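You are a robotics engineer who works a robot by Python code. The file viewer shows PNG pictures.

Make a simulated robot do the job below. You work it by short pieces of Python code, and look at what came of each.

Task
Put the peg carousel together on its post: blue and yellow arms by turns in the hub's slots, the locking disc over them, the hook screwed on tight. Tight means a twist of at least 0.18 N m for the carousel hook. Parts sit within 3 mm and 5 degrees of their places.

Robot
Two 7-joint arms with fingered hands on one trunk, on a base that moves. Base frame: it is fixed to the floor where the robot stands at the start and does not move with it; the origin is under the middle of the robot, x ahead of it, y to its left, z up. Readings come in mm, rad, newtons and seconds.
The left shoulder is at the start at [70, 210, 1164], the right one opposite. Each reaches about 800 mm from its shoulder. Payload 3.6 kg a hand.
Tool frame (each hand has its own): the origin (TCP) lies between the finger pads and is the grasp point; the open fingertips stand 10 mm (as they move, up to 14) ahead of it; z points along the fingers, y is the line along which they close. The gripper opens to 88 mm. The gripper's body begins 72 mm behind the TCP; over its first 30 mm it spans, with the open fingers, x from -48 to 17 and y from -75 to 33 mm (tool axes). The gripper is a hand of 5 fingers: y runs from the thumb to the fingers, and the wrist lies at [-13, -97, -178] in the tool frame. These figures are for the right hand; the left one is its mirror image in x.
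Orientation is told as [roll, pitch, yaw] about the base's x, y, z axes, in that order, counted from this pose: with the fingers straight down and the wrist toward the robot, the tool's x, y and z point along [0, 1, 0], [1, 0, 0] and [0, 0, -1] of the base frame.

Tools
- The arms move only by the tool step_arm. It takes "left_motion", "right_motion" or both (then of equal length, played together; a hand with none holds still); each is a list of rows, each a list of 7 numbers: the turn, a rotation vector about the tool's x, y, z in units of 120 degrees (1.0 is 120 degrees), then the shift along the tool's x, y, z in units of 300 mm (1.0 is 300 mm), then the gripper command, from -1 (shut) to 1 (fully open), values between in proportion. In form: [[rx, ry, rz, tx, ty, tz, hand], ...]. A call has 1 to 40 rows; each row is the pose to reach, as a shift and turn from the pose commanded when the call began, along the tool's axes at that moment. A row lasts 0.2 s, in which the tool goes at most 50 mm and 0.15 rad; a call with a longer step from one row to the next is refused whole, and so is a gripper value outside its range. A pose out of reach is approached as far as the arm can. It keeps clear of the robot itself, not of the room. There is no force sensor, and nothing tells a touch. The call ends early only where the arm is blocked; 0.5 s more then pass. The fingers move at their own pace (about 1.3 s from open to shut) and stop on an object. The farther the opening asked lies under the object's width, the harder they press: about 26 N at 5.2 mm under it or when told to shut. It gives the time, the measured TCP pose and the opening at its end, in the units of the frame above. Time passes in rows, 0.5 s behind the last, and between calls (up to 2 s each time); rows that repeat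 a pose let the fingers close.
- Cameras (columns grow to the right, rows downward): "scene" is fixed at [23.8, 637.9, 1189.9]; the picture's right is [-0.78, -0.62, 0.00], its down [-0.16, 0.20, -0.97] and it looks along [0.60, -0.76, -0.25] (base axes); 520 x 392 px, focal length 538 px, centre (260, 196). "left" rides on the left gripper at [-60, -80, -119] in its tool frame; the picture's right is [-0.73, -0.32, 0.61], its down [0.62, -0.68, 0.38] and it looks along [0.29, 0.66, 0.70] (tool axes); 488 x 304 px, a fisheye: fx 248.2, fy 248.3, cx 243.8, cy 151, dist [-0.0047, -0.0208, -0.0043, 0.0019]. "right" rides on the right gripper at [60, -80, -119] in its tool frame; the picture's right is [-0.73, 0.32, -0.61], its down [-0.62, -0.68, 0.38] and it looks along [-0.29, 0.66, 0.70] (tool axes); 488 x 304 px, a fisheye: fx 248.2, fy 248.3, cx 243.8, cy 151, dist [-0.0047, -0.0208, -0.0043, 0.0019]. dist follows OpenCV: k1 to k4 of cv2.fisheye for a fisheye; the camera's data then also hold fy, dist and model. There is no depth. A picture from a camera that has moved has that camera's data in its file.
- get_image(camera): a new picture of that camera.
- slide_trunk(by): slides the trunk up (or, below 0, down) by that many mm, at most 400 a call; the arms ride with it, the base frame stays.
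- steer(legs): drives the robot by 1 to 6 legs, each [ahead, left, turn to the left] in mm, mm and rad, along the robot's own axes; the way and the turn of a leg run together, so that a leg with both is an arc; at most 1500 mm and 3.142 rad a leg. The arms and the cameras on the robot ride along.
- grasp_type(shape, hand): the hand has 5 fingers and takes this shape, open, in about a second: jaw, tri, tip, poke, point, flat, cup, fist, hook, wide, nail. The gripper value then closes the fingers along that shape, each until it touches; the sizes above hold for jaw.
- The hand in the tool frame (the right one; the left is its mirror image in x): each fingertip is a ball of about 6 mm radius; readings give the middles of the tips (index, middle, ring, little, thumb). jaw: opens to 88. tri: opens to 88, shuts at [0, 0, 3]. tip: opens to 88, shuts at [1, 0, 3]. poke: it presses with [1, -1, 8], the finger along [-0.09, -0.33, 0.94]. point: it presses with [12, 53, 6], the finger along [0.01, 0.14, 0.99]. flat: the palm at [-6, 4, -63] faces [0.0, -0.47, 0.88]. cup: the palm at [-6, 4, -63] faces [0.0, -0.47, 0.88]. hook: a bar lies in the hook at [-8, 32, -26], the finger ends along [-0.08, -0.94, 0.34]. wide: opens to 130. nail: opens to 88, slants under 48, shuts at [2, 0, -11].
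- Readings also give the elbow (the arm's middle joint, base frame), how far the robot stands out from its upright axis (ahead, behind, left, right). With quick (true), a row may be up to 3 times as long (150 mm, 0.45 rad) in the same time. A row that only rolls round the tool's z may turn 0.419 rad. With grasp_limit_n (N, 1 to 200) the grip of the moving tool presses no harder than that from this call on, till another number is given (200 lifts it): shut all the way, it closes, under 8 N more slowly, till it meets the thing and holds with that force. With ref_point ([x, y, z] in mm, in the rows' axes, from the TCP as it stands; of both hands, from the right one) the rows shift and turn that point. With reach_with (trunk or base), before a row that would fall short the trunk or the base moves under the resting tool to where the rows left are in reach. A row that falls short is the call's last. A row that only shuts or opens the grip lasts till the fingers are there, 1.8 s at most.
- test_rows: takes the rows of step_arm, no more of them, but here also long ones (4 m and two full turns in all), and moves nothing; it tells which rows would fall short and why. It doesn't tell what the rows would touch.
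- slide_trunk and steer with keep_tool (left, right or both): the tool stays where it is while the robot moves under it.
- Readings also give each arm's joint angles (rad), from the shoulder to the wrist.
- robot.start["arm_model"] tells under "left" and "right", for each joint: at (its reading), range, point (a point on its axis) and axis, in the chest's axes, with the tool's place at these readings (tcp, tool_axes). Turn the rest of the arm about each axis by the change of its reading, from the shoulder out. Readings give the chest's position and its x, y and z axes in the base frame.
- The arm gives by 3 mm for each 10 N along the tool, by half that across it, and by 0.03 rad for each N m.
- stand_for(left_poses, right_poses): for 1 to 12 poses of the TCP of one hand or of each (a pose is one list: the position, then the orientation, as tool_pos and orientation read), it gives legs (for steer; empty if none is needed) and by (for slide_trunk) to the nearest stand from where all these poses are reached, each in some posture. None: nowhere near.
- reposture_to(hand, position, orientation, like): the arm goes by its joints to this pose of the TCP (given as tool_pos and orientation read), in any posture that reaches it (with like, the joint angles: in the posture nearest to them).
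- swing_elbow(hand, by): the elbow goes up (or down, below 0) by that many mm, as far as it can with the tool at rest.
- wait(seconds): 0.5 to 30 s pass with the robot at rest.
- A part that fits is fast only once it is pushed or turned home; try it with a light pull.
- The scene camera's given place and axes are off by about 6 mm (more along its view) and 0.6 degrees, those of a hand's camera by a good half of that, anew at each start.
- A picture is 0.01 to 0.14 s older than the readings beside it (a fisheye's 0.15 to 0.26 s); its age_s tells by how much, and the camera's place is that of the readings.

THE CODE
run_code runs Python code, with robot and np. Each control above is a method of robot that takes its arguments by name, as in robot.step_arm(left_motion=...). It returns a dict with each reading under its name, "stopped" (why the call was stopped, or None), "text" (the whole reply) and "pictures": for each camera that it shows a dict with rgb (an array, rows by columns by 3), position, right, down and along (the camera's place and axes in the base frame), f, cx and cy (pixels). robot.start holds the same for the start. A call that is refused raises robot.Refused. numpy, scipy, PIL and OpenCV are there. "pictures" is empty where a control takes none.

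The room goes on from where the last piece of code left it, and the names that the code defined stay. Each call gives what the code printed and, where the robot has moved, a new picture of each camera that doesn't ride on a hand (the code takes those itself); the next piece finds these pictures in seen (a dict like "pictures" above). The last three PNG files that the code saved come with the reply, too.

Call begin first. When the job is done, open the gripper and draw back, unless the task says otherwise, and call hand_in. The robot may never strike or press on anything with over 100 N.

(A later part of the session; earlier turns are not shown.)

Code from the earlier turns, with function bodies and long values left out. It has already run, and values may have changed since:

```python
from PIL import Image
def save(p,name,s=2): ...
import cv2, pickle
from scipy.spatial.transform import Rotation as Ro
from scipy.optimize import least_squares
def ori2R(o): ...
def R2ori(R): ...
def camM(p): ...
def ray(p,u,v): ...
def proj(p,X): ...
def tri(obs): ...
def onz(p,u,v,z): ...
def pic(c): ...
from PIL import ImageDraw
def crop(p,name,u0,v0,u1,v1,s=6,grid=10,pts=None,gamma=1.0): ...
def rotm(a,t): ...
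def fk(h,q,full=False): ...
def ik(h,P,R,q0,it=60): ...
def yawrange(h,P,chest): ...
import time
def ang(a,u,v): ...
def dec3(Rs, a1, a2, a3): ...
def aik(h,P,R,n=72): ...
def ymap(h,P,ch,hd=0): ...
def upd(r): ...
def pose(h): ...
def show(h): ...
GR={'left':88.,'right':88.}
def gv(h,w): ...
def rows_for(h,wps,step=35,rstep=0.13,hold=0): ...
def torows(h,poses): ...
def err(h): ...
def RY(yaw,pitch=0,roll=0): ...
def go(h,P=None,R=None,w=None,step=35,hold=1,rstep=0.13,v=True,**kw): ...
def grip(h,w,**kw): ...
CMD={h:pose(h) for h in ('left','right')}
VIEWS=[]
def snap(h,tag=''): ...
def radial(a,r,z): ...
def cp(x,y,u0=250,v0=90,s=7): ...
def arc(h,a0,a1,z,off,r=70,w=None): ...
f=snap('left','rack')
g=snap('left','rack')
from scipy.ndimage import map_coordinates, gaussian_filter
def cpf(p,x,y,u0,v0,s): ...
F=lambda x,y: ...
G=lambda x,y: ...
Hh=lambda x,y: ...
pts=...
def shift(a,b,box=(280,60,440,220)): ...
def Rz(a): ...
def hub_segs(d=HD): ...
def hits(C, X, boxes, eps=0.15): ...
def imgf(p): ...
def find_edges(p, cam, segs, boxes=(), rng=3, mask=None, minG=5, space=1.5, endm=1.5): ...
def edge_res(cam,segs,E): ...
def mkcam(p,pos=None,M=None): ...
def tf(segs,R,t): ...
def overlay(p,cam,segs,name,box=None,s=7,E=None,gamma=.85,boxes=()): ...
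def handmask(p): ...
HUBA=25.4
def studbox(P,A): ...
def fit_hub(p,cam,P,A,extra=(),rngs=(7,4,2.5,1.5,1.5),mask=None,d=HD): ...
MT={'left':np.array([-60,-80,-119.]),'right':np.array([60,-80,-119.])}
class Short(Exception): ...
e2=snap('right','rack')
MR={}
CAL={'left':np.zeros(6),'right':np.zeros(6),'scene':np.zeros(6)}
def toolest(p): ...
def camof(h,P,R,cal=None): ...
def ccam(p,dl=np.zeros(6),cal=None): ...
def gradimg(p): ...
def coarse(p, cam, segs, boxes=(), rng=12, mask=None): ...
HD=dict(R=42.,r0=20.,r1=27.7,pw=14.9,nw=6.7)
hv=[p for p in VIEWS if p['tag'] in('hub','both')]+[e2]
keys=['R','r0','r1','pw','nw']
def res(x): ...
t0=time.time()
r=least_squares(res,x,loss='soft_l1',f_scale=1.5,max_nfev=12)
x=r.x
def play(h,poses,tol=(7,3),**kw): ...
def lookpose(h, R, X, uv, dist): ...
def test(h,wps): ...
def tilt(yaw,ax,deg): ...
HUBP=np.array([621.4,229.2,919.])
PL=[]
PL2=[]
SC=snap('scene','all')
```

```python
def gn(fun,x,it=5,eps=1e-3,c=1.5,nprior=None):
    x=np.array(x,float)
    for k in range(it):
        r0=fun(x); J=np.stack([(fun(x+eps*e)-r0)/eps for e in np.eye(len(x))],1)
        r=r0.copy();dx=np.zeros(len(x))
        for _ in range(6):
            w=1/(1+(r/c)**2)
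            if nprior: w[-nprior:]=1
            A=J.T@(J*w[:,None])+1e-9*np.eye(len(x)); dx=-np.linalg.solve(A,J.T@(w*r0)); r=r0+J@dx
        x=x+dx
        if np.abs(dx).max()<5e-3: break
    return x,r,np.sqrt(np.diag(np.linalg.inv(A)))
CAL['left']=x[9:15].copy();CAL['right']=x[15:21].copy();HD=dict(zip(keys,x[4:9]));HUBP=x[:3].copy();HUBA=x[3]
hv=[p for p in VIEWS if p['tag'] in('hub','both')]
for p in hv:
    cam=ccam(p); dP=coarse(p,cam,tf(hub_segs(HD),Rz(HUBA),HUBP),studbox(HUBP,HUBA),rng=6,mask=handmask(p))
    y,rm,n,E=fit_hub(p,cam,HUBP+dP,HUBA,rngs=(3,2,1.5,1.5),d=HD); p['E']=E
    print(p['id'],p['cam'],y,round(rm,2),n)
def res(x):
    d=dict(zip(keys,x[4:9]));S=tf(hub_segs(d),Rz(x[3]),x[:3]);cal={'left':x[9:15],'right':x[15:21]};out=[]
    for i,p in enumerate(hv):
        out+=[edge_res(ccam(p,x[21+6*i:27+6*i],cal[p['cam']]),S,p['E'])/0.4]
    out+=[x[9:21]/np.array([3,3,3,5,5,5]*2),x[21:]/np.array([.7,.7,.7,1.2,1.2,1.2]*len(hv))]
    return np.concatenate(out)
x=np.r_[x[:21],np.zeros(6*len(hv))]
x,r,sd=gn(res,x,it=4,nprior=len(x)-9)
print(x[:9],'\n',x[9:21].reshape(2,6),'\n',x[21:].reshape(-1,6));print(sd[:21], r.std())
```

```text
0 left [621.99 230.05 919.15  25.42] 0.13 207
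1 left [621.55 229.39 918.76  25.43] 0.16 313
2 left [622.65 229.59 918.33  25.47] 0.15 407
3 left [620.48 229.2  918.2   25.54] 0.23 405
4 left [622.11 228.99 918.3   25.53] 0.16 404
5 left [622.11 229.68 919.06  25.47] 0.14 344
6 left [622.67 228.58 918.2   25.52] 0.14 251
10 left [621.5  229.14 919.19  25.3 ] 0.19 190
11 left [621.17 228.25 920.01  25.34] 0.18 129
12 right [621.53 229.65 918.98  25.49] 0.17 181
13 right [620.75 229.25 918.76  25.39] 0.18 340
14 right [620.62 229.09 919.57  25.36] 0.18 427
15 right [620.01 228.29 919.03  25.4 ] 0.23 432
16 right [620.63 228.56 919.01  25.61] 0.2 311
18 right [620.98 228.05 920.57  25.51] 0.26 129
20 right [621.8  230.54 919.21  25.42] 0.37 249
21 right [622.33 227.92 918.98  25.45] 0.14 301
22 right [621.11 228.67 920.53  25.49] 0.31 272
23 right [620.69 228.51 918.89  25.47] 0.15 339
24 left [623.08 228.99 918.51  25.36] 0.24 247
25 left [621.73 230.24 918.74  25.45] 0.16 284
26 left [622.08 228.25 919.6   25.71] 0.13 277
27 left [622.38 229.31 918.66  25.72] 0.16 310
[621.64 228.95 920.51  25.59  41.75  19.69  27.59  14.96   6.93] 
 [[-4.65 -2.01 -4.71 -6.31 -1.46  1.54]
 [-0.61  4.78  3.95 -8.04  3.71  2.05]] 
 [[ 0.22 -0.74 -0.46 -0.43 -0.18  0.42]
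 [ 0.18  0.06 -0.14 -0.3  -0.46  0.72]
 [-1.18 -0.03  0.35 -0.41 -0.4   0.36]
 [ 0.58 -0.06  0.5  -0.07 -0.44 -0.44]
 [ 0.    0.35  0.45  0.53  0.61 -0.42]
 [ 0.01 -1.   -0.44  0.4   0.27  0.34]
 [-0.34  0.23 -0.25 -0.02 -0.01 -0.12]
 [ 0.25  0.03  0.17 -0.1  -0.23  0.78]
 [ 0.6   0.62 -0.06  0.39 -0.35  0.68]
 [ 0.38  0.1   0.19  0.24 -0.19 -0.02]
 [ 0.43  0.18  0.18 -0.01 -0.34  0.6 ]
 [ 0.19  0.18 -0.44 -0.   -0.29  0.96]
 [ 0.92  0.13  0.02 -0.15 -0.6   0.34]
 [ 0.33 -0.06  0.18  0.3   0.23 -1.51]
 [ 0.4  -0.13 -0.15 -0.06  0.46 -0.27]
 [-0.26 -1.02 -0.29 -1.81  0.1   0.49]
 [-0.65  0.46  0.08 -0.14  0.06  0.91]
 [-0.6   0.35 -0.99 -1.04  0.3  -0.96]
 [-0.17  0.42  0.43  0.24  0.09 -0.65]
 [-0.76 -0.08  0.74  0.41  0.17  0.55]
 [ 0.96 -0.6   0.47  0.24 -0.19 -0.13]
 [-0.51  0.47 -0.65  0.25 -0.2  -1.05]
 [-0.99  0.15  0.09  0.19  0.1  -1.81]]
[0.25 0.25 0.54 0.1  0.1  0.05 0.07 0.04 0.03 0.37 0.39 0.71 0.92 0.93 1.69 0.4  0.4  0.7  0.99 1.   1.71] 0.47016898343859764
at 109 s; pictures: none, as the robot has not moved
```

```python
CAL['left']=x[9:15].copy();CAL['right']=x[15:21].copy();HD=dict(zip(keys,x[4:9]));HUBP=x[:3].copy();HUBA=25.52;HUB=HUBP.copy()
DL={p['id']:x[21+6*i:27+6*i] for i,p in enumerate(hv)}
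AD=dict(hl=6.,hw=13.,hh=18.,nl=10.,nw=5.,nh=18.,bw=9.6,bh=13.,L=112.,dz=0.3)
def arm_segs(d):
    hl,hw,hh,nl,nw,nh,bw,bh,L,dz=[d[k] for k in ('hl','hw','hh','nl','nw','nh','bw','bh','L','dz')];hw/=2;nw/=2;bw/=2;x1=hl+nl;S=[]
    for z in (0,-hh):
        S+=[((0,-hw,z),(0,hw,z))]
        for s in (1,-1): S+=[((0,s*hw,z),(hl,s*hw,z)),((hl,s*hw,z),(hl,s*nw,z)),((hl,s*nw,z if z==0 else -nh),(x1,s*nw,z if z==0 else -nh))]
    for s in (1,-1):
        S+=[((0,s*hw,0),(0,s*hw,-hh)),((hl,s*hw,0),(hl,s*hw,-hh)),((x1,s*bw,-dz),(x1,s*bw,-bh)),((L,s*bw,-dz),(L,s*bw,-bh))]
        for z in (-dz,-bh):
            xs=np.linspace(x1,L,4); S+=[((xs[i],s*bw,z),(xs[i+1],s*bw,z)) for i in range(3)]
    S+=[((L,-bw,-dz),(L,bw,-dz)),((L,-bw,-bh),(L,bw,-bh))]
    return np.array(S,float)
def arm_boxes(R,t,d,pegs=False):
    B=[(R,t,(0,-d['hw']/2,-d['hh']),(d['hl'],d['hw']/2,0)),(R,t,(d['hl']-1,-d['nw']/2,-d['nh']),(d['hl']+d['nl'],d['nw']/2,0)),(R,t,(d['hl']+d['nl'],-d['bw']/2,-d['bh']),(d['L'],d['bw']/2,-d['dz']))]
    return B
def dcam(p): return ccam(p,DL.get(p['id'],np.zeros(6)))
for k,v in pts.items(): print(k,*tri([(dcam(p),u,w) for p,u,w in v]))
```

```text
h_in_far [595.43  58.23 889.17] [array([ 0.9, -0.1]), array([-0.3,  0.1]), array([-0.2, -0.7])]
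h_in_near [596.83  71.29 887.98] [array([0.5, 0.4]), array([-0.1, -0.2]), array([-0. , -0.5])]
h_out_far [602.68  56.98 887.79] [array([ 0.8, -0.3]), array([-0.2,  0.2]), array([-0.4, -0.7])]
h_out_near [603.81  70.68 887.61] [array([0.4, 0. ]), array([-0.4,  0.2]), array([0.3, 0.1])]
h_in_near_bot [596.79  72.48 869.75] [array([0.5, 0.2]), array([-0.1, -0.1]), array([-0.1, -0.5])]
bar_near [614.    68.31 888.37] [array([ 1., -0.]), array([ 0.2, -0.2]), array([-0.8, -1.2])]
bar_far [613.47  58.37 887.51] [array([ 0.5, -0.2]), array([ 0.2, -0. ]), array([-0.6, -0.8])]
end_near [702.31  63.18 898.24] [array([0.9, 0.1]), array([-0.5, -0.8])]
at 109 s; pictures: none, as the robot has not moved
```

```python
AD.update(hl=6.5,hw=13.2,hh=18.5,nh=18.5,nl=10.8,L=114)
RA=-4.6; RK0=np.array([596.1,64.8,888.]); RP=[np.r_[RK0+Rz(RA)@[0,-30*i,0],RA] for i in range(6)]
rv=[VIEWS[i] for i in (6,7,8,9,12,17,18,19)]
akeys=['hl','hw','hh','nl','nw','nh','bw','bh','L']
def rack_segs(RP,d):
    S=arm_segs(d); return np.concatenate([tf(S,Rz(q[3]),q[:3]) for q in RP])
def rack_boxes(RP,d): return sum([arm_boxes(Rz(q[3]),q[:3],d) for q in RP],[])
for p in rv: DL.setdefault(p['id'],np.zeros(6))
DL0={p['id']:DL[p['id']].copy() for p in rv}
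def unpack(x):
    d=dict(AD);d.update(zip(akeys,x[24:33]));return x[:24].reshape(6,4),d
def res(x):
    RPx,d=unpack(x);S=rack_segs(RPx,d);out=[];pr=[]
    for i,p in enumerate(rv):
        dl=x[33+6*i:39+6*i];out+=[edge_res(ccam(p,dl),S,p['E2'])/0.5]
        pr+=[(dl-DL0[p['id']])/(np.array([.7,.7,.7,1.2,1.2,1.2])*(0.3 if p in_hv(p) else 1))] if False else [(dl-DL0[p['id']])/(np.array([.7,.7,.7,1.2,1.2,1.2])*(0.4 if p['tag']=='both' else 1))]
    return np.concatenate(out+pr)
```

```text
Traceback (most recent call last):
  File "code23", line 17
    pr+=[(dl-DL0[p['id']])/(np.array([.7,.7,.7,1.2,1.2,1.2])*(0.3 if p in_hv(p) else 1))] if False else [(dl-DL0[p['id']])/(np.array([.7,.7,.7,1.2,1.2,1.2])*(0.4 if p['tag']=='both' else 1))]
                                                              ^^^^^^^^
SyntaxError: expected 'else' after 'if' expression
at 109 s; pictures: none, as the robot has not moved
```

```python
AD.update(hl=6.5,hw=13.2,hh=18.5,nh=18.5,nl=10.8,L=114)
RA=-4.6; RK0=np.array([596.1,64.8,888.]); RP=[np.r_[RK0+Rz(RA)@[0,-30*i,0],RA] for i in range(6)]
rv=[VIEWS[i] for i in (6,7,8,9,12,17,18,19)]
akeys=['hl','hw','hh','nl','nw','nh','bw','bh','L']
def rack_segs(RP,d):
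    S=arm_segs(d); return np.concatenate([tf(S,Rz(q[3]),q[:3]) for q in RP])
def rack_boxes(RP,d): return sum([arm_boxes(Rz(q[3]),q[:3],d) for q in RP],[])
for p in rv: DL.setdefault(p['id'],np.zeros(6))
DL0={p['id']:DL[p['id']].copy() for p in rv}
def unpack(x):
    d=dict(AD);d.update(zip(akeys,x[24:33]));return x[:24].reshape(6,4),d
def res(x):
    RPx,d=unpack(x);S=rack_segs(RPx,d);out=[];pr=[]
    for i,p in enumerate(rv):
        dl=x[33+6*i:39+6*i];out+=[edge_res(ccam(p,dl),S,p['E2'])/0.5]
        pr+=[(dl-DL0[p['id']])/(np.array([.7,.7,.7,1.2,1.2,1.2])*(0.4 if p['tag']=='both' else 1))]
    return np.concatenate(out+pr)
x=np.r_[np.ravel(RP),[AD[k] for k in akeys],np.ravel([DL0[p['id']] for p in rv])]
for rg in (4,3,2,1.5):
    RPx,d=unpack(x)
    for i,p in enumerate(rv): p['E2']=find_edges(p,ccam(p,x[33+6*i:39+6*i]),rack_segs(RPx,d),rack_boxes(RPx,d),rg,handmask(p),minG=8,space=2)
    x,r,sd=gn(res,x,it=2,nprior=6*len(rv))
RPx,d=unpack(x);print(RPx,{k:round(float(v),2) for k,v in d.items()},x[33:].reshape(-1,6),r.std())
for i,nm in ((3,'a'),(5,'b'),(7,'c')):
    p=rv[i];overlay(p,ccam(p,x[33+6*i:39+6*i]),rack_segs(RPx,d),nm+'.png',E=p['E2'],boxes=rack_boxes(RPx,d))
```

```text
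[[595.6   64.65 889.13  -4.39]
 [593.18  34.67 889.28  -4.42]
 [590.9    4.57 889.25  -4.38]
 [588.76 -25.58 889.21  -4.3 ]
 [586.49 -55.57 889.17  -4.45]
 [584.09 -85.53 888.97  -4.46]] {'hl': 7.16, 'hw': 14.43, 'hh': 19.64, 'nl': 11.03, 'nw': 6.42, 'nh': 21.02, 'bw': 11.33, 'bh': 14.81, 'L': 115.34, 'dz': 0.3} [[-0.74  0.43  0.19 -0.66  0.26 -0.39]
 [-1.15 -0.05  0.21 -0.97  0.58 -1.  ]
 [-0.58  0.35  1.28 -2.22  0.4  -0.72]
 [-0.14 -0.57  0.59 -1.47 -2.72 -0.26]
 [ 0.7   0.09 -0.31  0.62 -0.47 -0.25]
 [ 0.58 -1.21 -1.    0.33 -0.04  1.35]
 [ 0.58  0.19 -0.31 -0.07  0.37 -0.02]
 [ 0.64 -1.71  0.22 -0.23  0.18  0.95]] 0.8498729766305609
at 109 s; pictures: a.png, b.png, c.png
```

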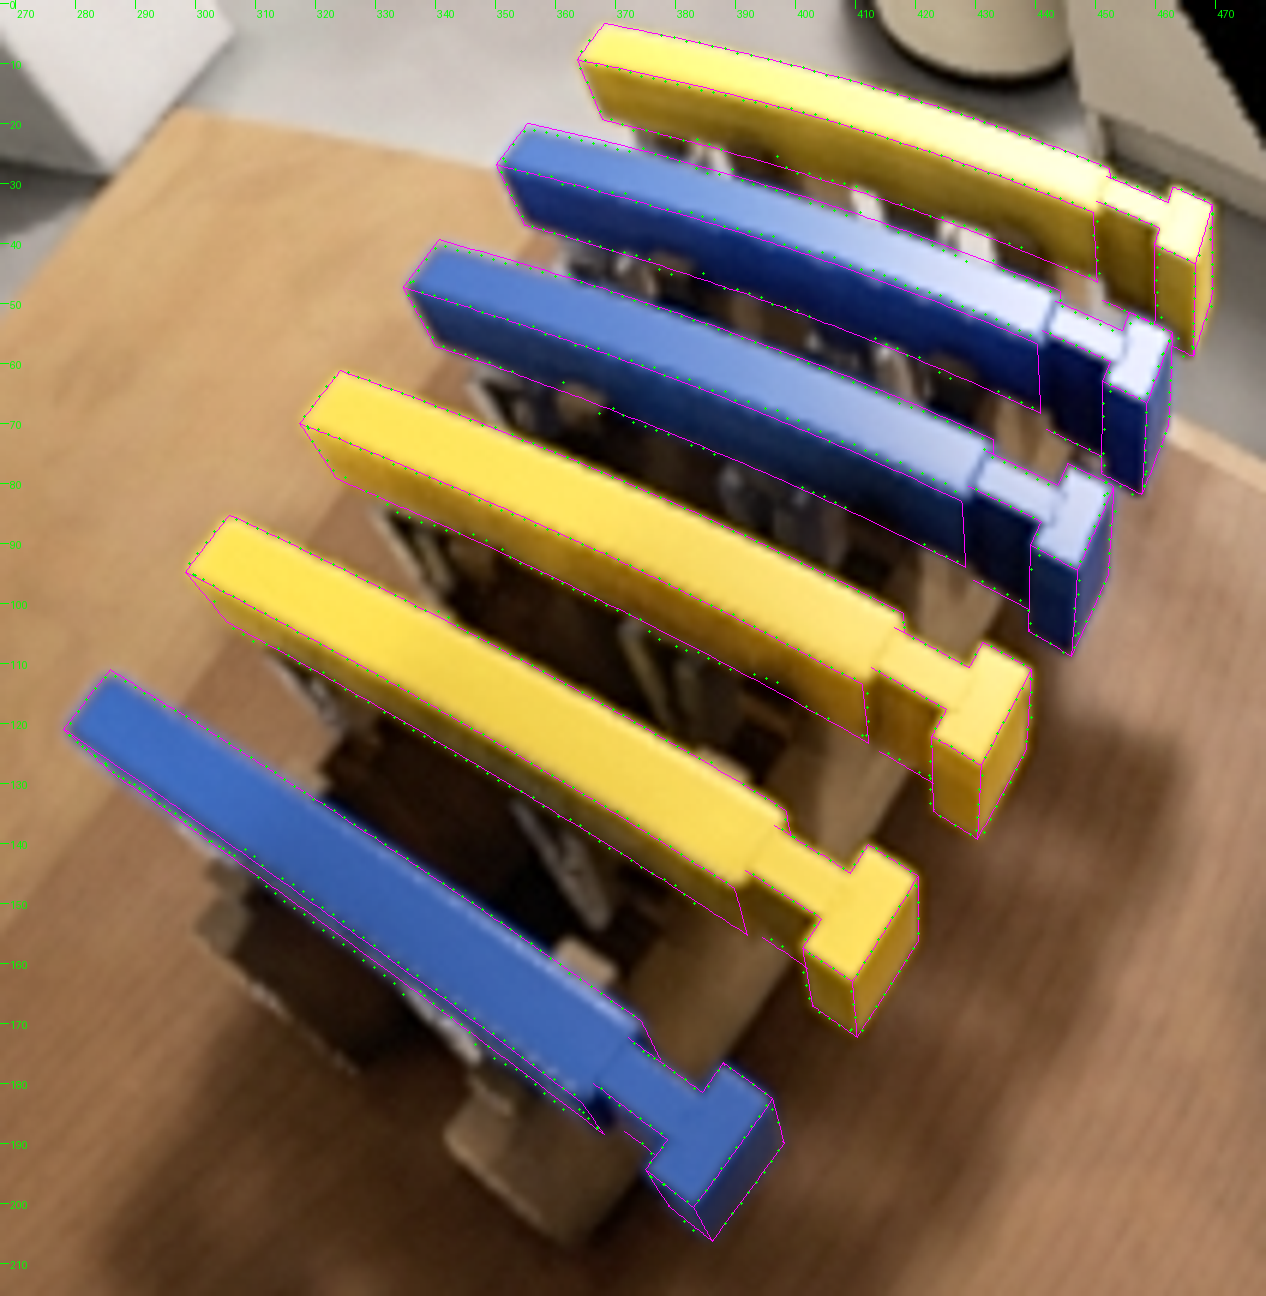

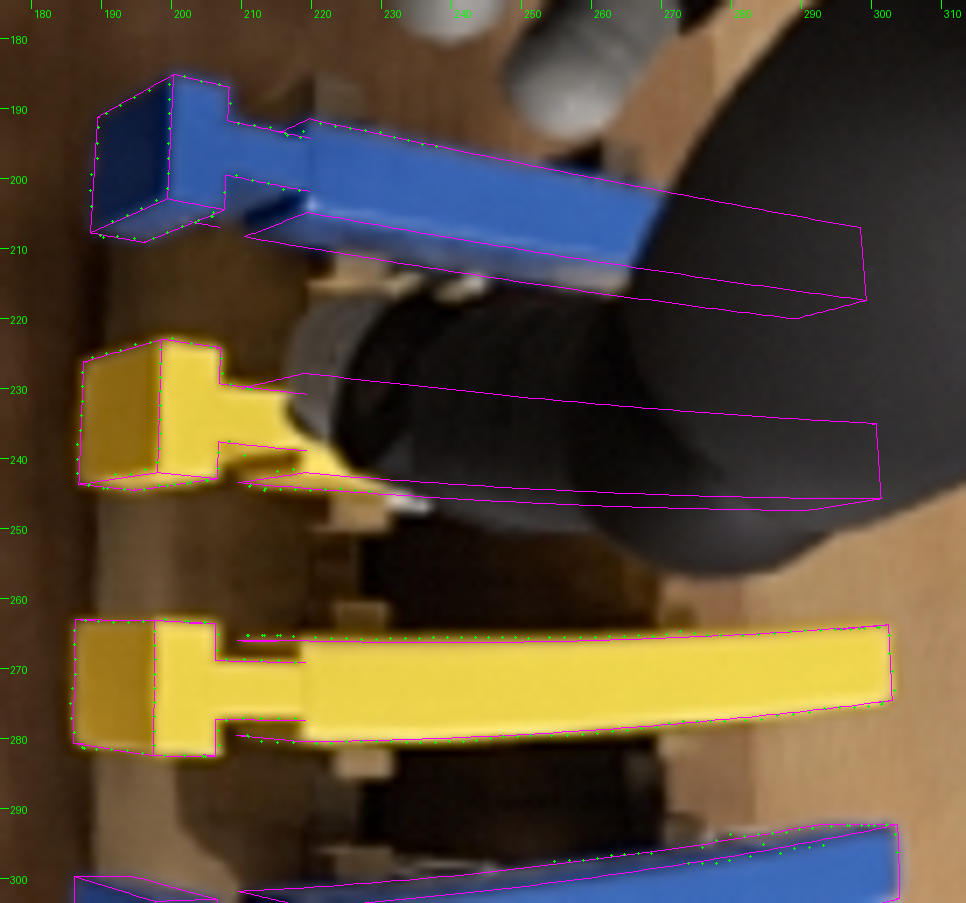

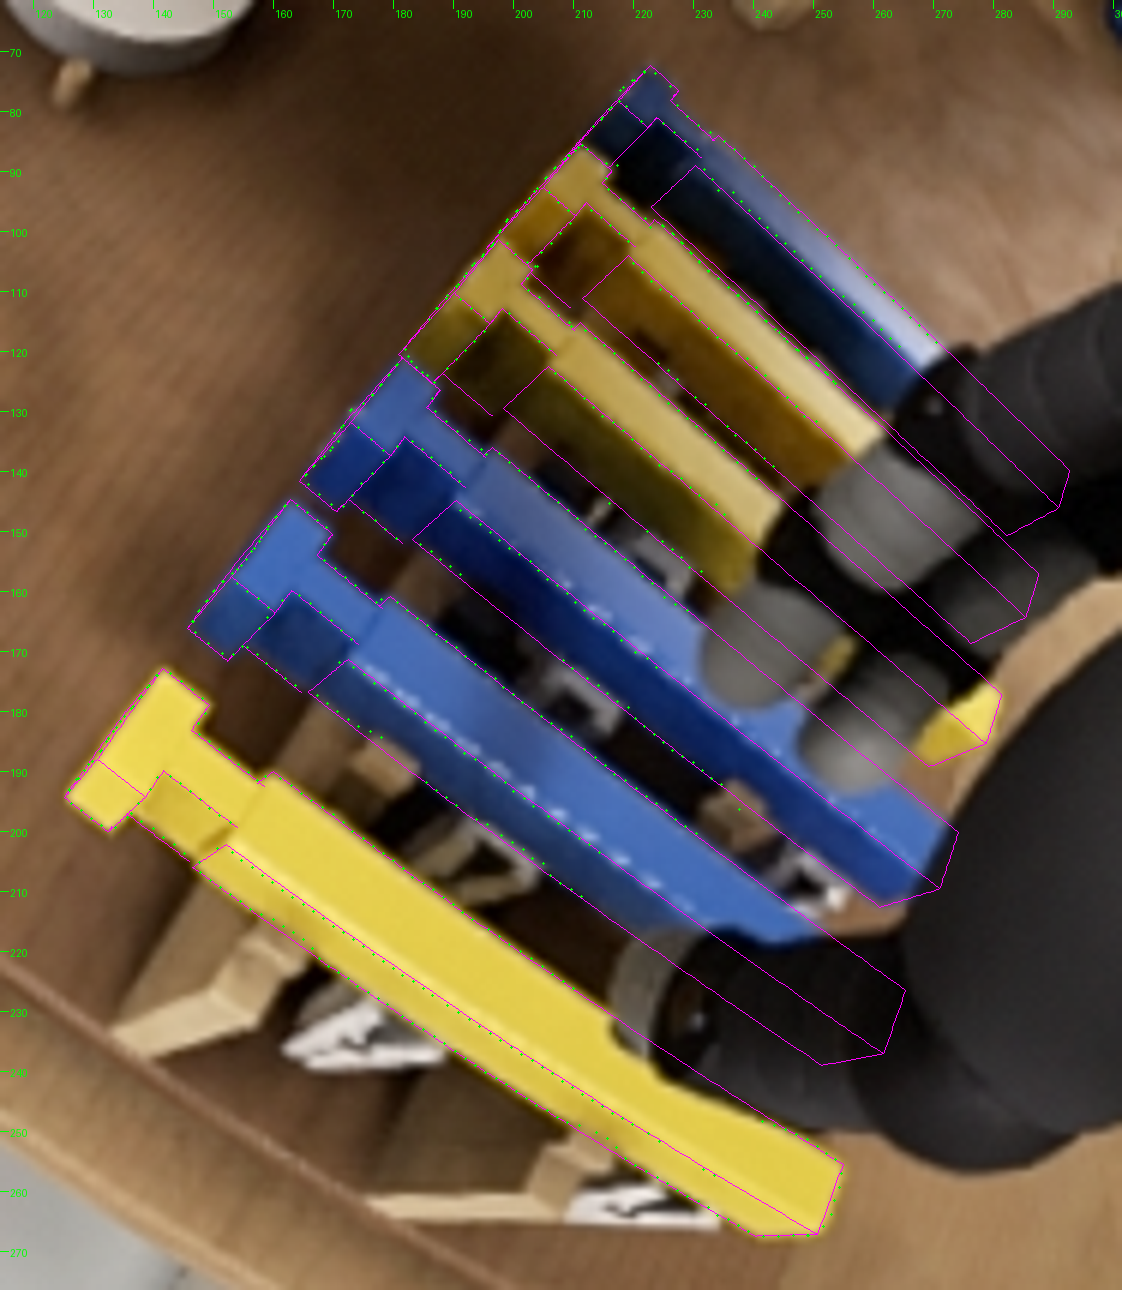

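```python
RP=RPx.copy();AD=dict(d);AD['nh']=19.8;AD['hh']=19.8
def sols(h,P,R,ch,hd=0):
    Rb=Rz(hd);Q,m,EL=aik(h,Rb.T@(np.array(P)-ch),Rb.T@R,n=120);out=[]
    for nm,k in (('A',Q[:,5]<0),('B',Q[:,5]>=0)):
        if k.any(): i=m[k].argmax();out.append(f"{nm} m={m[k][i]:.2f} q={Q[k][i]} el={(Rb@EL[k][i]+ch).round()}")
    return out
for cz in (1120,1220,1320):
    ch=np.array([120,108,cz]);print(cz)
    print(' L205',*sols('left',radial(205.5,68,920),RY(115.5),ch),sep='\n    ')
    print(' R205',*sols('right',radial(205.5,68,920),RY(-64.5),ch),sep='\n    ')
for bx,by,hd in [(60,108,0),(120,0,0),(120,250,0),(120,300,-20),(120,250,-20),(120,350,-30),(120,0,20),(120,-50,30)]:
    ch=np.array([bx,by,1220]);print(bx,by,hd)
    print(' L205',*sols('left',radial(205.5,68,920),RY(115.5),ch,hd),sep='\n    ')
    print(' R205',*sols('right',radial(205.5,68,920),RY(-64.5),ch,hd),sep='\n    ')
```

```text
1120
 L205
 R205
1220
 L205
    B m=0.05 q=[ 1.93 -0.07 -2.51  1.53 -0.94  1.36 -0.01] el=[ 480.  279. 1307.]
 R205
1320
 L205
    B m=0.06 q=[ 1.62 -0.07 -2.49  1.32 -1.15  1.35  0.04] el=[ 492.  280. 1312.]
 R205
60 108 0
 L205
 R205
120 0 0
 L205
    B m=0.04 q=[ 1.94  0.27 -2.52  1.72 -1.21  1.37 -0.02] el=[ 475.  275. 1308.]
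 R205
120 250 0
 L205
 R205
    A m=0.15 q=[ 1.98 -0.12 -2.42  1.79  1.66 -1.26  2.84] el=[ 473.   95. 1321.]
    B m=0.15 q=[ 1.98 -0.12 -2.42  1.79 -1.49  1.26 -0.31] el=[ 473.   95. 1321.]
120 300 -20
 L205
 R205
120 250 -20
 L205
    A m=0.03 q=[ 1.91 -0.   -2.53  1.49  2.36 -1.37 -2.97] el=[ 527.  306. 1302.]
    B m=0.04 q=[ 1.91 -0.   -2.53  1.49 -0.78  1.37  0.17] el=[ 527.  306. 1302.]
 R205
120 350 -30
 L205
 R205
120 0 20
 L205
 R205
120 -50 30
 L205
 R205
at 109 s; pictures: none, as the robot has not moved
```

```python
print('lug1 top',tri([(dcam(f),*F(848,745)[1:]),(dcam(g),*G(648,838)[1:])]),tri([(dcam(f),*F(765,795)[1:]),(dcam(g),*G(578,882)[1:])]))
print('lug2 top',tri([(dcam(f),*F(425,1015)[1:]),(dcam(g),*G(285,1120)[1:])]))
print('plate top',tri([(dcam(f),*F(890,820)[1:]),(dcam(g),*G(692,910)[1:])]),'plate foot',tri([(dcam(f),*F(1068,888)[1:]),(dcam(g),*G(930,1062)[1:])]))
print('peg tip',tri([(dcam(f),*F(828,908)[1:]),(dcam(g),*G(712,1083)[1:])]),'peg top',tri([(dcam(f),*F(578,905)[1:]),(dcam(g),*G(437,1020)[1:])]))
def hub_side_segs(d,H=24.):
    ap=d['R']*np.cos(np.pi/6); s=d['R']/2; nw=d['nw']/2; S=[]
    for k in range(6):
        for a,b in [((ap,s,0),(ap,s,-H)),((ap,nw,0),(ap,nw,-20)),((ap,-nw,0),(ap,-nw,-20))]:
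            S.append(np.array([a,b])@Rz(60*k).T)
    return np.array(S)
def hub_boxes(P,A,d=None,H=24.):
    d=HD if d is None else d; ap=d['R']*np.cos(np.pi/6); s=d['R']/2; B=[]
    for k in range(6):
        R=Rz(A+60*k)
        B+=[(R,P,(0,-d['r0']*.577,-H),(d['r0'],d['r0']*.577,0))]
        for sg in (1,-1):
            y=sorted([sg*d['nw']/2,sg*s]); B+=[(R,P,(d['r1'],y[0],-H),(ap,y[1],0))]
            y=sorted([sg*d['pw']/2,sg*s]); B+=[(R,P,(d['r0']-6,y[0],-H),(d['r1']+1,y[1],0))]
    return B+studbox(P,A)
HS=np.concatenate([hub_segs(HD),hub_side_segs(HD)])
S=np.concatenate([tf(HS,Rz(HUBA),HUBP),rack_segs(RP,AD)]);B=hub_boxes(HUBP,HUBA)+rack_boxes(RP,AD)
cam=ccam(SC);dP=coarse(SC,cam,S,B);print(dP)
x=np.r_[-dP,0,0,0]
for rg in (3,2,1.5,1.2):
    E=find_edges(SC,ccam(SC,cal=x),S,B,rg,minG=8,space=1.5,endm=1.2)
    x,r,sd=gn(lambda y:np.r_[edge_res(ccam(SC,cal=y),S,E)/.4,y/[7,7,7,10,10,10]],x,nprior=6)
print(x,sd,r.std());CAL['scene']=x.copy()
overlay(SC,ccam(SC),S,'a.png',E=E,boxes=B)
```

```text
lug1 top (array([624.68,  73.01, 876.15]), [array([ 0.3, -0.2]), array([-0.3,  0.2])]) (array([633.04,  72.28, 877.66]), [array([ 0.6, -0.5]), array([-0.5,  0.4])])
lug2 top (array([674.92,  67.91, 875.45]), [array([ 0.3, -0.2]), array([-0.2,  0.2])])
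plate top (array([626.29,  79.67, 871.41]), [array([ 0.3, -0.3]), array([-0.3,  0.3])]) plate foot (array([625.99,  80.4 , 816.11]), [array([ 0., -0.]), array([-0.,  0.])])
peg tip (array([649.1 ,  65.45, 820.86]), [array([ 0.3, -0.3]), array([-0.3,  0.3])]) peg top (array([658.22,  64.52, 866.37]), [array([ 0.6, -0.5]), array([-0.6,  0.4])])
[-3.71 -2.98 -1.71]
[ 0.4  -1.22 -2.58  6.35 -0.58 -8.24] [1.13 0.32 0.67 0.44 1.1  0.96] 0.7320481748790262
at 109 s; pictures: a.png
```

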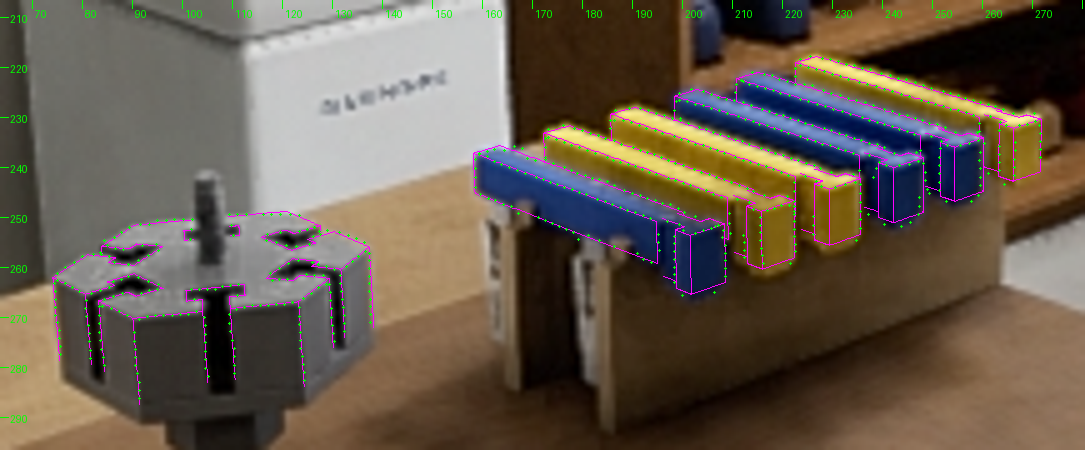

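```python
INRACK=[0,1,2,3,4,5]; PLACED={}
GX=54.
def handmask(p):
    m=np.zeros(p['rgb'].shape[:2],np.uint8)
    if p.get('cam') in ('left','right'):
        poly=np.array([(0,130),(60,150),(105,120),(165,98),(185,100),(230,120),(256,150),(268,175),(268,215),(255,238),(215,258),(150,232),(115,304),(0,304)])
        if p['cam']=='right': poly[:,0]=487-poly[:,0]
        cv2.fillPoly(m,[poly.astype(np.int32)],1)
    return m>0
PRI=np.array([1,1,1,1.5,1.5,1.5])
def fit_cam(p,S,B,rngs=(3,2,1.5,1.2),do_coarse=True,mask=None):
    mask=handmask(p) if mask is None else mask; dl=np.zeros(6)
    if do_coarse: dl[:3]=-coarse(p,ccam(p),S,B,rng=6,mask=mask)
    for rg in rngs:
        E=find_edges(p,ccam(p,dl),S,B,rg,mask,minG=7)
        dl,r,sd=gn(lambda y:np.r_[edge_res(ccam(p,y),S,E)/.5,y/PRI],dl,it=2,nprior=6)
    p['dl']=dl; p['Ec']=E
    return dl,np.sqrt(np.mean(r**2))*.5,len(r)
def tooltrue(p):
    P,R=p['te'];dl=p['dl'];return P+dl[:3],Ro.from_rotvec(dl[3:]/1000).as_matrix()@R
def rackmodel(excl=()):
    q=[RP[i] for i in INRACK if i not in excl]; return rack_segs(q,AD),rack_boxes([RP[i] for i in INRACK],AD)
def grasp_pose(h,i,gx=GX,dz=-4.5):
    q=RP[i]; return q[:3]+Rz(q[3])@[gx,0,dz], RY(q[3]+(-90 if h=='left' else 90))
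def servo_rack(h,P,R,name='a.png'):
    p=snap(h,'servo');S,B=rackmodel();out=fit_cam(p,S,B);Pt,Rt=tooltrue(p)
    print('fit',out,'true-target',Pt-P,np.degrees(Ro.from_matrix(Rt@R.T).as_rotvec()),'true-cmd',Pt-CMD[h][0],'tips',p['tips'][[0,1,4]].tolist())
    if name: overlay(p,ccam(p,p['dl']),S,name,E=p['Ec'],boxes=B)
    return p,Pt,Rt
go('right',[620,-170,1030],RY(80))
P,R=grasp_pose('left',0)
go('left',[650,150,1030],RY(-90),v=False)
go('left',P+[0,0,60],R,w=18,v=False)
go('left',P+[0,0,20],R,hold=3)
p,Pt,Rt=servo_rack('left',P+[0,0,20],R)
```

```text
right at [ 617.  -169.6 1028.1] [-0.06 -0.17 80.21] err [-3.   0.4 -1.9] [ 0.16 -0.09  0.21] w 23.1
left at [649.   59.8 903.4] [ -0.11   0.11 -94.37] err [-0.44 -0.72 -1.23] [0.12 0.11 0.02] w 18.4
fit (array([-0.08, -0.68,  0.26, -0.33,  0.36, -1.13]), np.float64(0.41357197890452535), 660) true-target [-0.29 -1.33 -0.05] [ 0.05  0.08 -0.01] true-cmd [-0.29 -1.33 -0.05] tips [[-6.8, 15.6, 1.8], [7.4, 15.6, 3.4], [-0.1, -15.2, 1.5]]
at 115 s; pictures: scene, a.png
```

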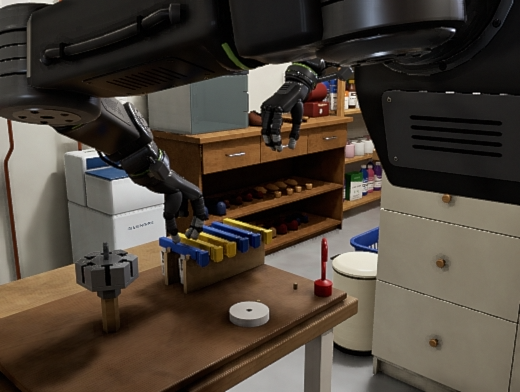

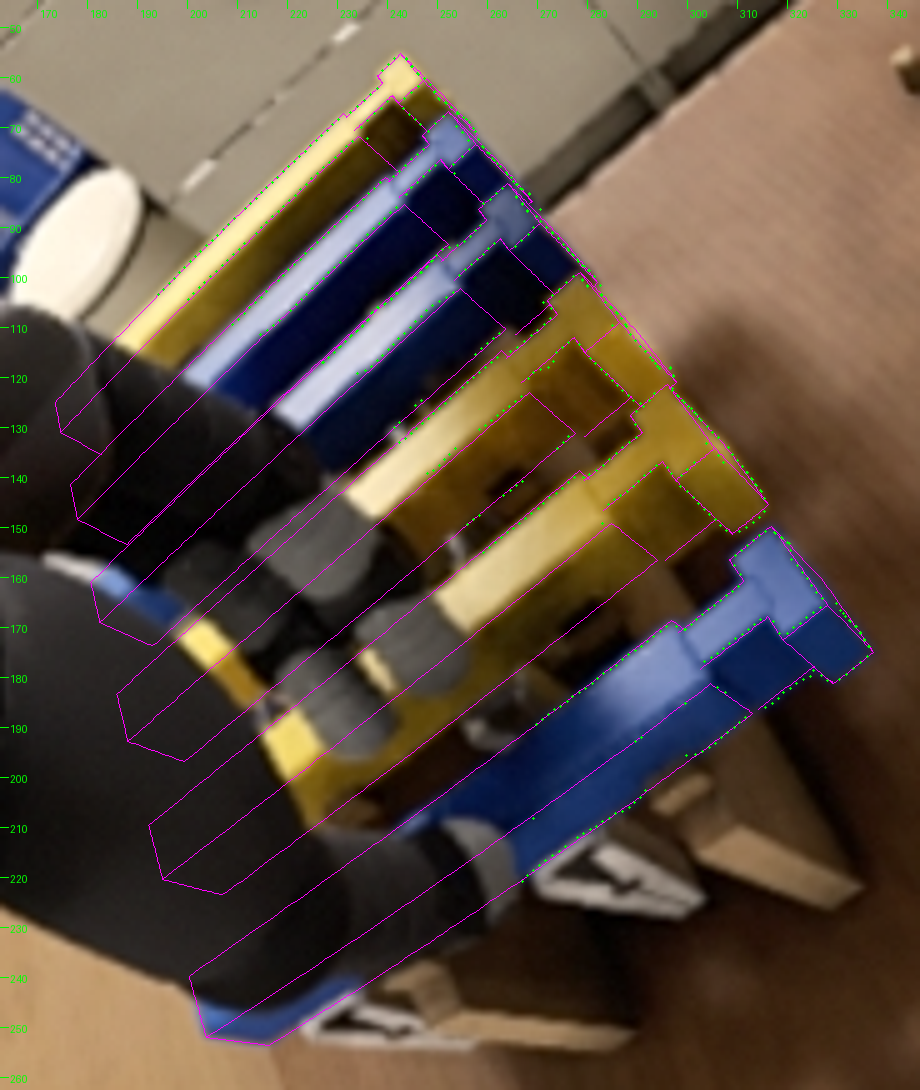

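```python
def tipsview(p,name,box=(200,140,290,250),s=10):
    h=p['cam']
    if h=='right': box=(487-box[2],box[1],487-box[0],box[3])
    c=mkcam(p,*camof(h,np.zeros(3),np.eye(3)));crop(p,name,*box,s=s,gamma=.6);im=Image.open(name);d=ImageDraw.Draw(im)
    for t in p['tips'][[0,1,4]]:
        u=(proj(c,t)[0]-box[:2]+.5)*s; r=6/np.linalg.norm(t-c['position'])*248*s; d.ellipse([u[0]-r,u[1]-r,u[0]+r,u[1]+r],outline=(255,0,255))
    im.save(name)
tipsview(p,'b.png')
off=Pt-CMD['left'][0]
go('left',P+[0,0,20]-off,v=False)
go('left',P-off,step=6,hold=3)
p,Pt,Rt=servo_rack('left',P,R)
crop(seen['scene'] if False else snap('scene'),'c.png',140,170,290,300,s=7,gamma=.7)
```

```text
left at [650.3  60.8 889.3] [  0.06  -0.34 -94.14] err [ 0.56 -1.05  4.62] [-0.35 -0.03  0.25] w 18.8
fit (array([-0.26, -0.48, -0.16, -2.7 , -1.89, -1.5 ]), np.float64(0.47162415559166915), 660) true-target [ 0.78 -0.08  4.33] [-0.63 -0.15  0.09] true-cmd [ 0.49 -1.42  4.28] tips [[-6.8, 15.6, 1.8], [6.2, 12.9, 2.2], [-0.1, -15.2, 1.5]]
at 118 s; pictures: scene, b.png, a.png, c.png
```

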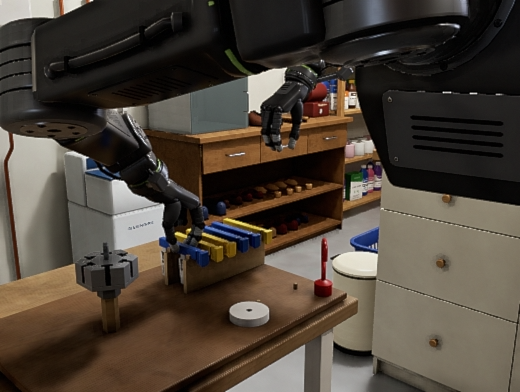

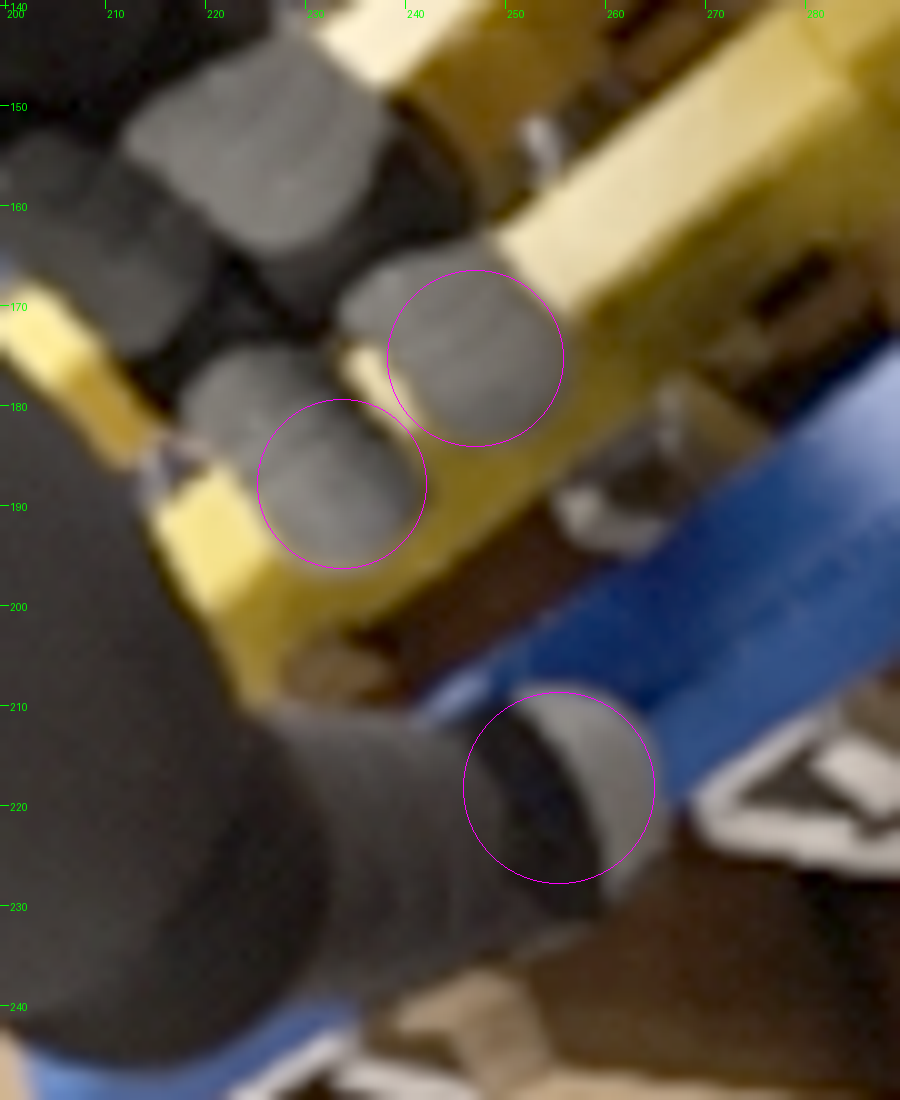

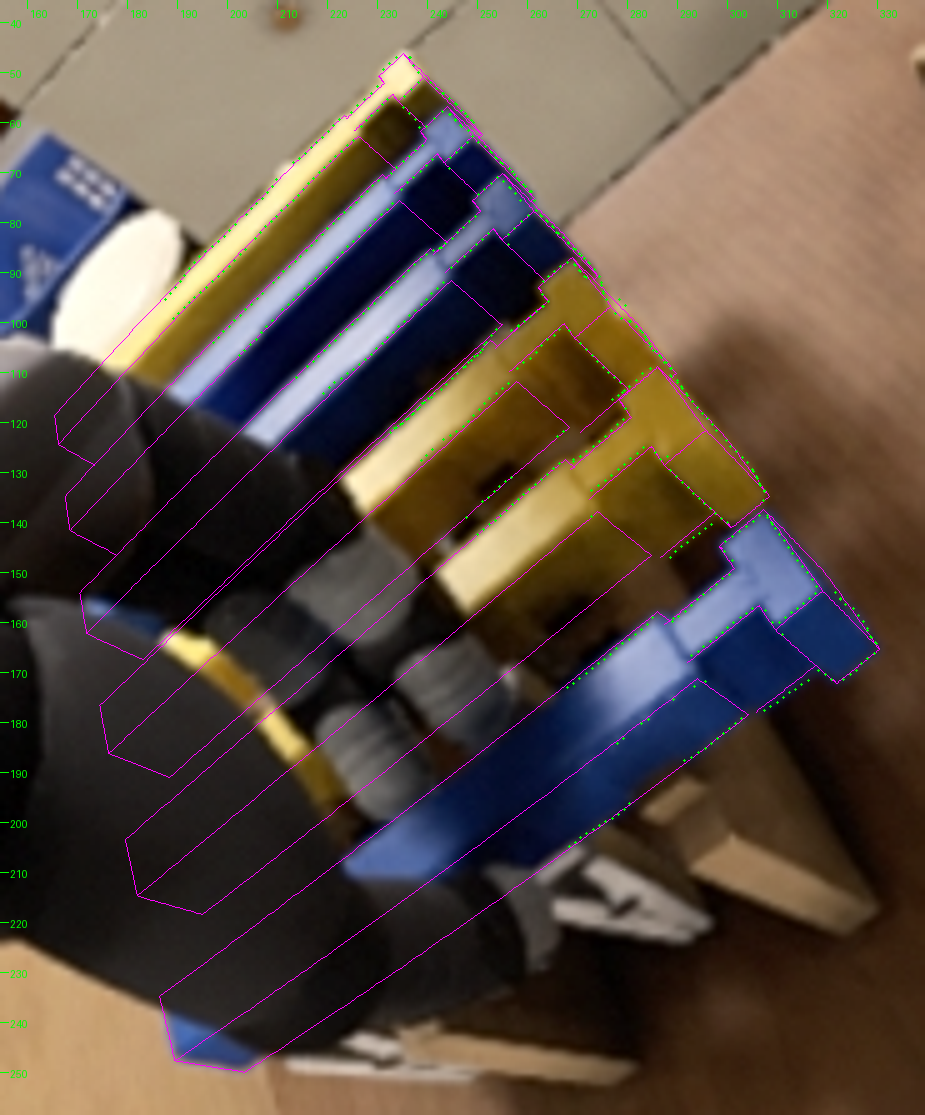

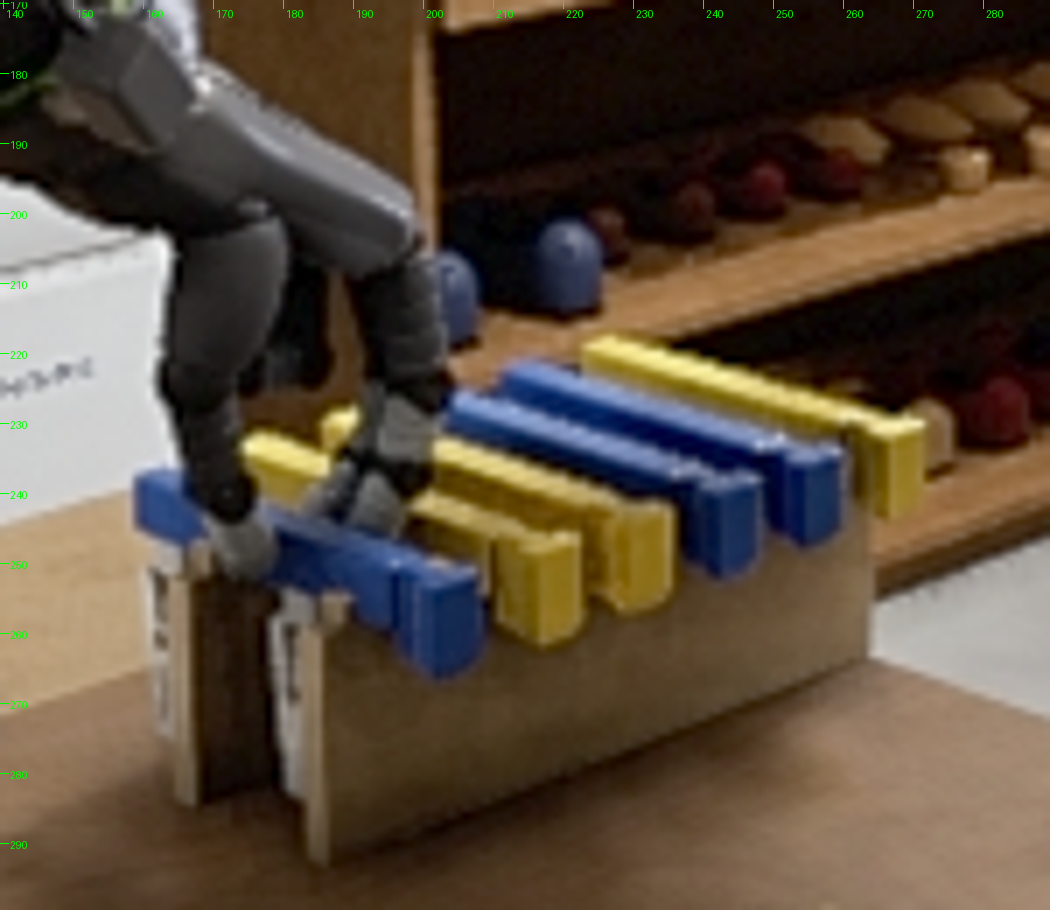

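```python
go('left',CMD['left'][0]+[0,0,60],step=10,v=False)
go('left',[650,150,1040],v=False)
go('left',[620,370,1040],RY(-50));show('left')
P,R=grasp_pose('right',0)
go('right',P+[0,0,100],R,w=18,v=False)
go('right',P+[0,0,20],R,hold=3)
p,Pt,Rt=servo_rack('right',P+[0,0,20],R);tipsview(p,'b.png')
for bx,by in [(120,108),(120,50),(120,0),(120,250),(120,300)]:
    ch=np.array([bx,by,1222]);print(bx,by)
    for nm,h,X,y in [('L Y6','left',grasp_pose('left',5)[0],-94.4),('L Y6 up','left',grasp_pose('left',5)[0]+[0,0,120],-94.4),('L25','left',radial(25.5,74,916),-64.5),('L145','left',radial(145.5,74,916),55.5),('R205','right',radial(205.5,74,916),-64.5),('R205up','right',radial(205.5,74,1020),-64.5),('R Y3','right',grasp_pose('right',2)[0],85.6),('R25','right',radial(25.5,74,916),115.5)]:
        print('  ',nm,sols(h,X,RY(y),ch)[:1])
```

```text
left at [ 620.2  369.7 1039. ] [ -0.29  -0.11 -50.08] err [ 0.2 -0.3 -1. ] [-0.27  0.15 -0.08] w 20.4
left [ 620.2  369.7 1039. ] [ -0.29  -0.11 -50.08] w 20.4 q [ 1.74  1.23 -1.86  1.87  1.79 -0.81 -0.34] el [ 316.5  598.2 1256.5] chest [120.9, 108.6, 1243.5]
right at [646.7  62.5 903.5] [ 0.   -0.11 85.83] err [-2.74  1.98 -1.13] [ 0.11 -0.01  0.22] w 15.9
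fit (array([ 0.22, -0.18, -1.44, -1.86,  1.87, -0.33]), np.float64(0.34000940439643695), 796) true-target [-2.35  2.23 -2.38] [-0.07  0.08  0.24] true-cmd [-2.35  2.23 -2.38] tips [[6.9, 15.1, 4.5], [-7.4, 14.5, 3.4], [0.4, -14.9, 3.3]]
120 108
   L Y6 []
   L Y6 up []
   L25 ['A m=0.73 q=[ 1.46  0.75 -1.82  1.43  1.95 -0.68 -0.68] el=[ 428.  507. 1189.]']
   L145 ['A m=0.10 q=[ 1.94  0.31 -2.47  2.07  1.22 -1.31  2.76] el=[ 472.  393. 1311.]']
   R205 []
   R205up []
   R Y3 ['A m=0.67 q=[ 1.44  0.66 -1.9   1.43  2.14 -0.73 -1.07] el=[ 443. -268. 1181.]']
   R25 []
120 50
   L Y6 ['A m=0.39 q=[ 1.25 -0.01 -1.58  0.95  1.8  -0.9  -0.88] el=[ 477.  227. 1125.]']
   L Y6 up ['A m=0.45 q=[ 1.54  0.05 -1.67  1.13  2.   -0.95 -0.73] el=[ 494.  247. 1211.]']
   L25 ['A m=0.68 q=[ 1.46  0.85 -1.82  1.39  2.07 -0.74 -0.87] el=[ 408.  472. 1191.]']
   L145 ['A m=0.07 q=[ 1.94  0.53 -2.49  2.13  1.07 -1.34  2.66] el=[ 450.  401. 1300.]']
   R205 []
   R205up []
   R Y3 ['A m=0.69 q=[ 1.4   0.54 -1.83  1.41  2.01 -0.72 -0.9 ] el=[ 460. -293. 1169.]']
   R25 []
120 0
   L Y6 ['A m=0.55 q=[ 1.3   0.15 -1.68  1.12  1.9  -0.85 -0.89] el=[ 483.  228. 1139.]']
   L Y6 up ['A m=0.58 q=[ 1.68  0.18 -1.88  1.28  2.24 -0.83 -0.83] el=[ 493.  239. 1247.]']
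   L25 ['A m=0.64 q=[ 1.5   0.9  -1.89  1.31  2.23 -0.78 -1.07] el=[ 397.  434. 1198.]']
   L145 ['A m=0.05 q=[ 1.93  0.75 -2.49  2.16  0.95 -1.36  2.52] el=[ 417.  406. 1285.]']
   R205 []
   R205up []
   R Y3 ['A m=0.72 q=[ 1.4   0.41 -1.83  1.35  1.96 -0.7  -0.8 ] el=[ 474. -307. 1166.]']
   R25 []
120 250
   L Y6 []
   L Y6 up []
   L25 ['A m=0.76 q=[ 1.43  0.44 -1.78  1.37  1.67 -0.66 -0.27] el=[ 473.  565. 1177.]']
   L145 ['A m=0.06 q=[ 1.89 -0.11 -2.32  1.77  1.51 -1.35  2.77] el=[ 480.  407. 1298.]']
   R205 ['A m=0.14 q=[ 1.97 -0.12 -2.43  1.81  1.64 -1.26  2.86] el=[ 474.   95. 1320.]']
   R205up ['A m=0.17 q=[ 2.31 -0.12 -2.4   1.9   1.92 -1.22  2.67] el=[ 423.   95. 1412.]']
   R Y3 ['A m=0.50 q=[ 1.46  0.89 -1.94  1.32  2.35 -0.91 -1.46] el=[ 400. -181. 1189.]']
   R25 ['A m=0.19 q=[ 1.5   0.03 -2.1   0.64  2.66 -1.22 -1.71] el=[ 492.   56. 1187.]']
120 300
   L Y6 []
   L Y6 up []
   L25 ['A m=0.71 q=[ 1.4   0.31 -1.72  1.29  1.58 -0.69 -0.18] el=[ 482.  576. 1166.]']
   L145 []
   R205 ['A m=0.11 q=[ 1.97  0.04 -2.46  1.93  1.52 -1.26  2.88] el=[ 478.   97. 1322.]']
   R205up ['A m=0.15 q=[ 2.3   0.06 -2.42  2.02  1.77 -1.25  2.7 ] el=[ 431.   91. 1411.]']
   R Y3 ['A m=0.41 q=[ 1.45  0.93 -1.93  1.22  2.4  -1.01 -1.59] el=[ 389. -140. 1188.]']
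   R25 ['A m=0.20 q=[ 1.53  0.16 -2.12  0.77  2.66 -1.2  -1.75] el=[ 493.   64. 1197.]']
at 127 s; pictures: scene, a.png, b.png
```

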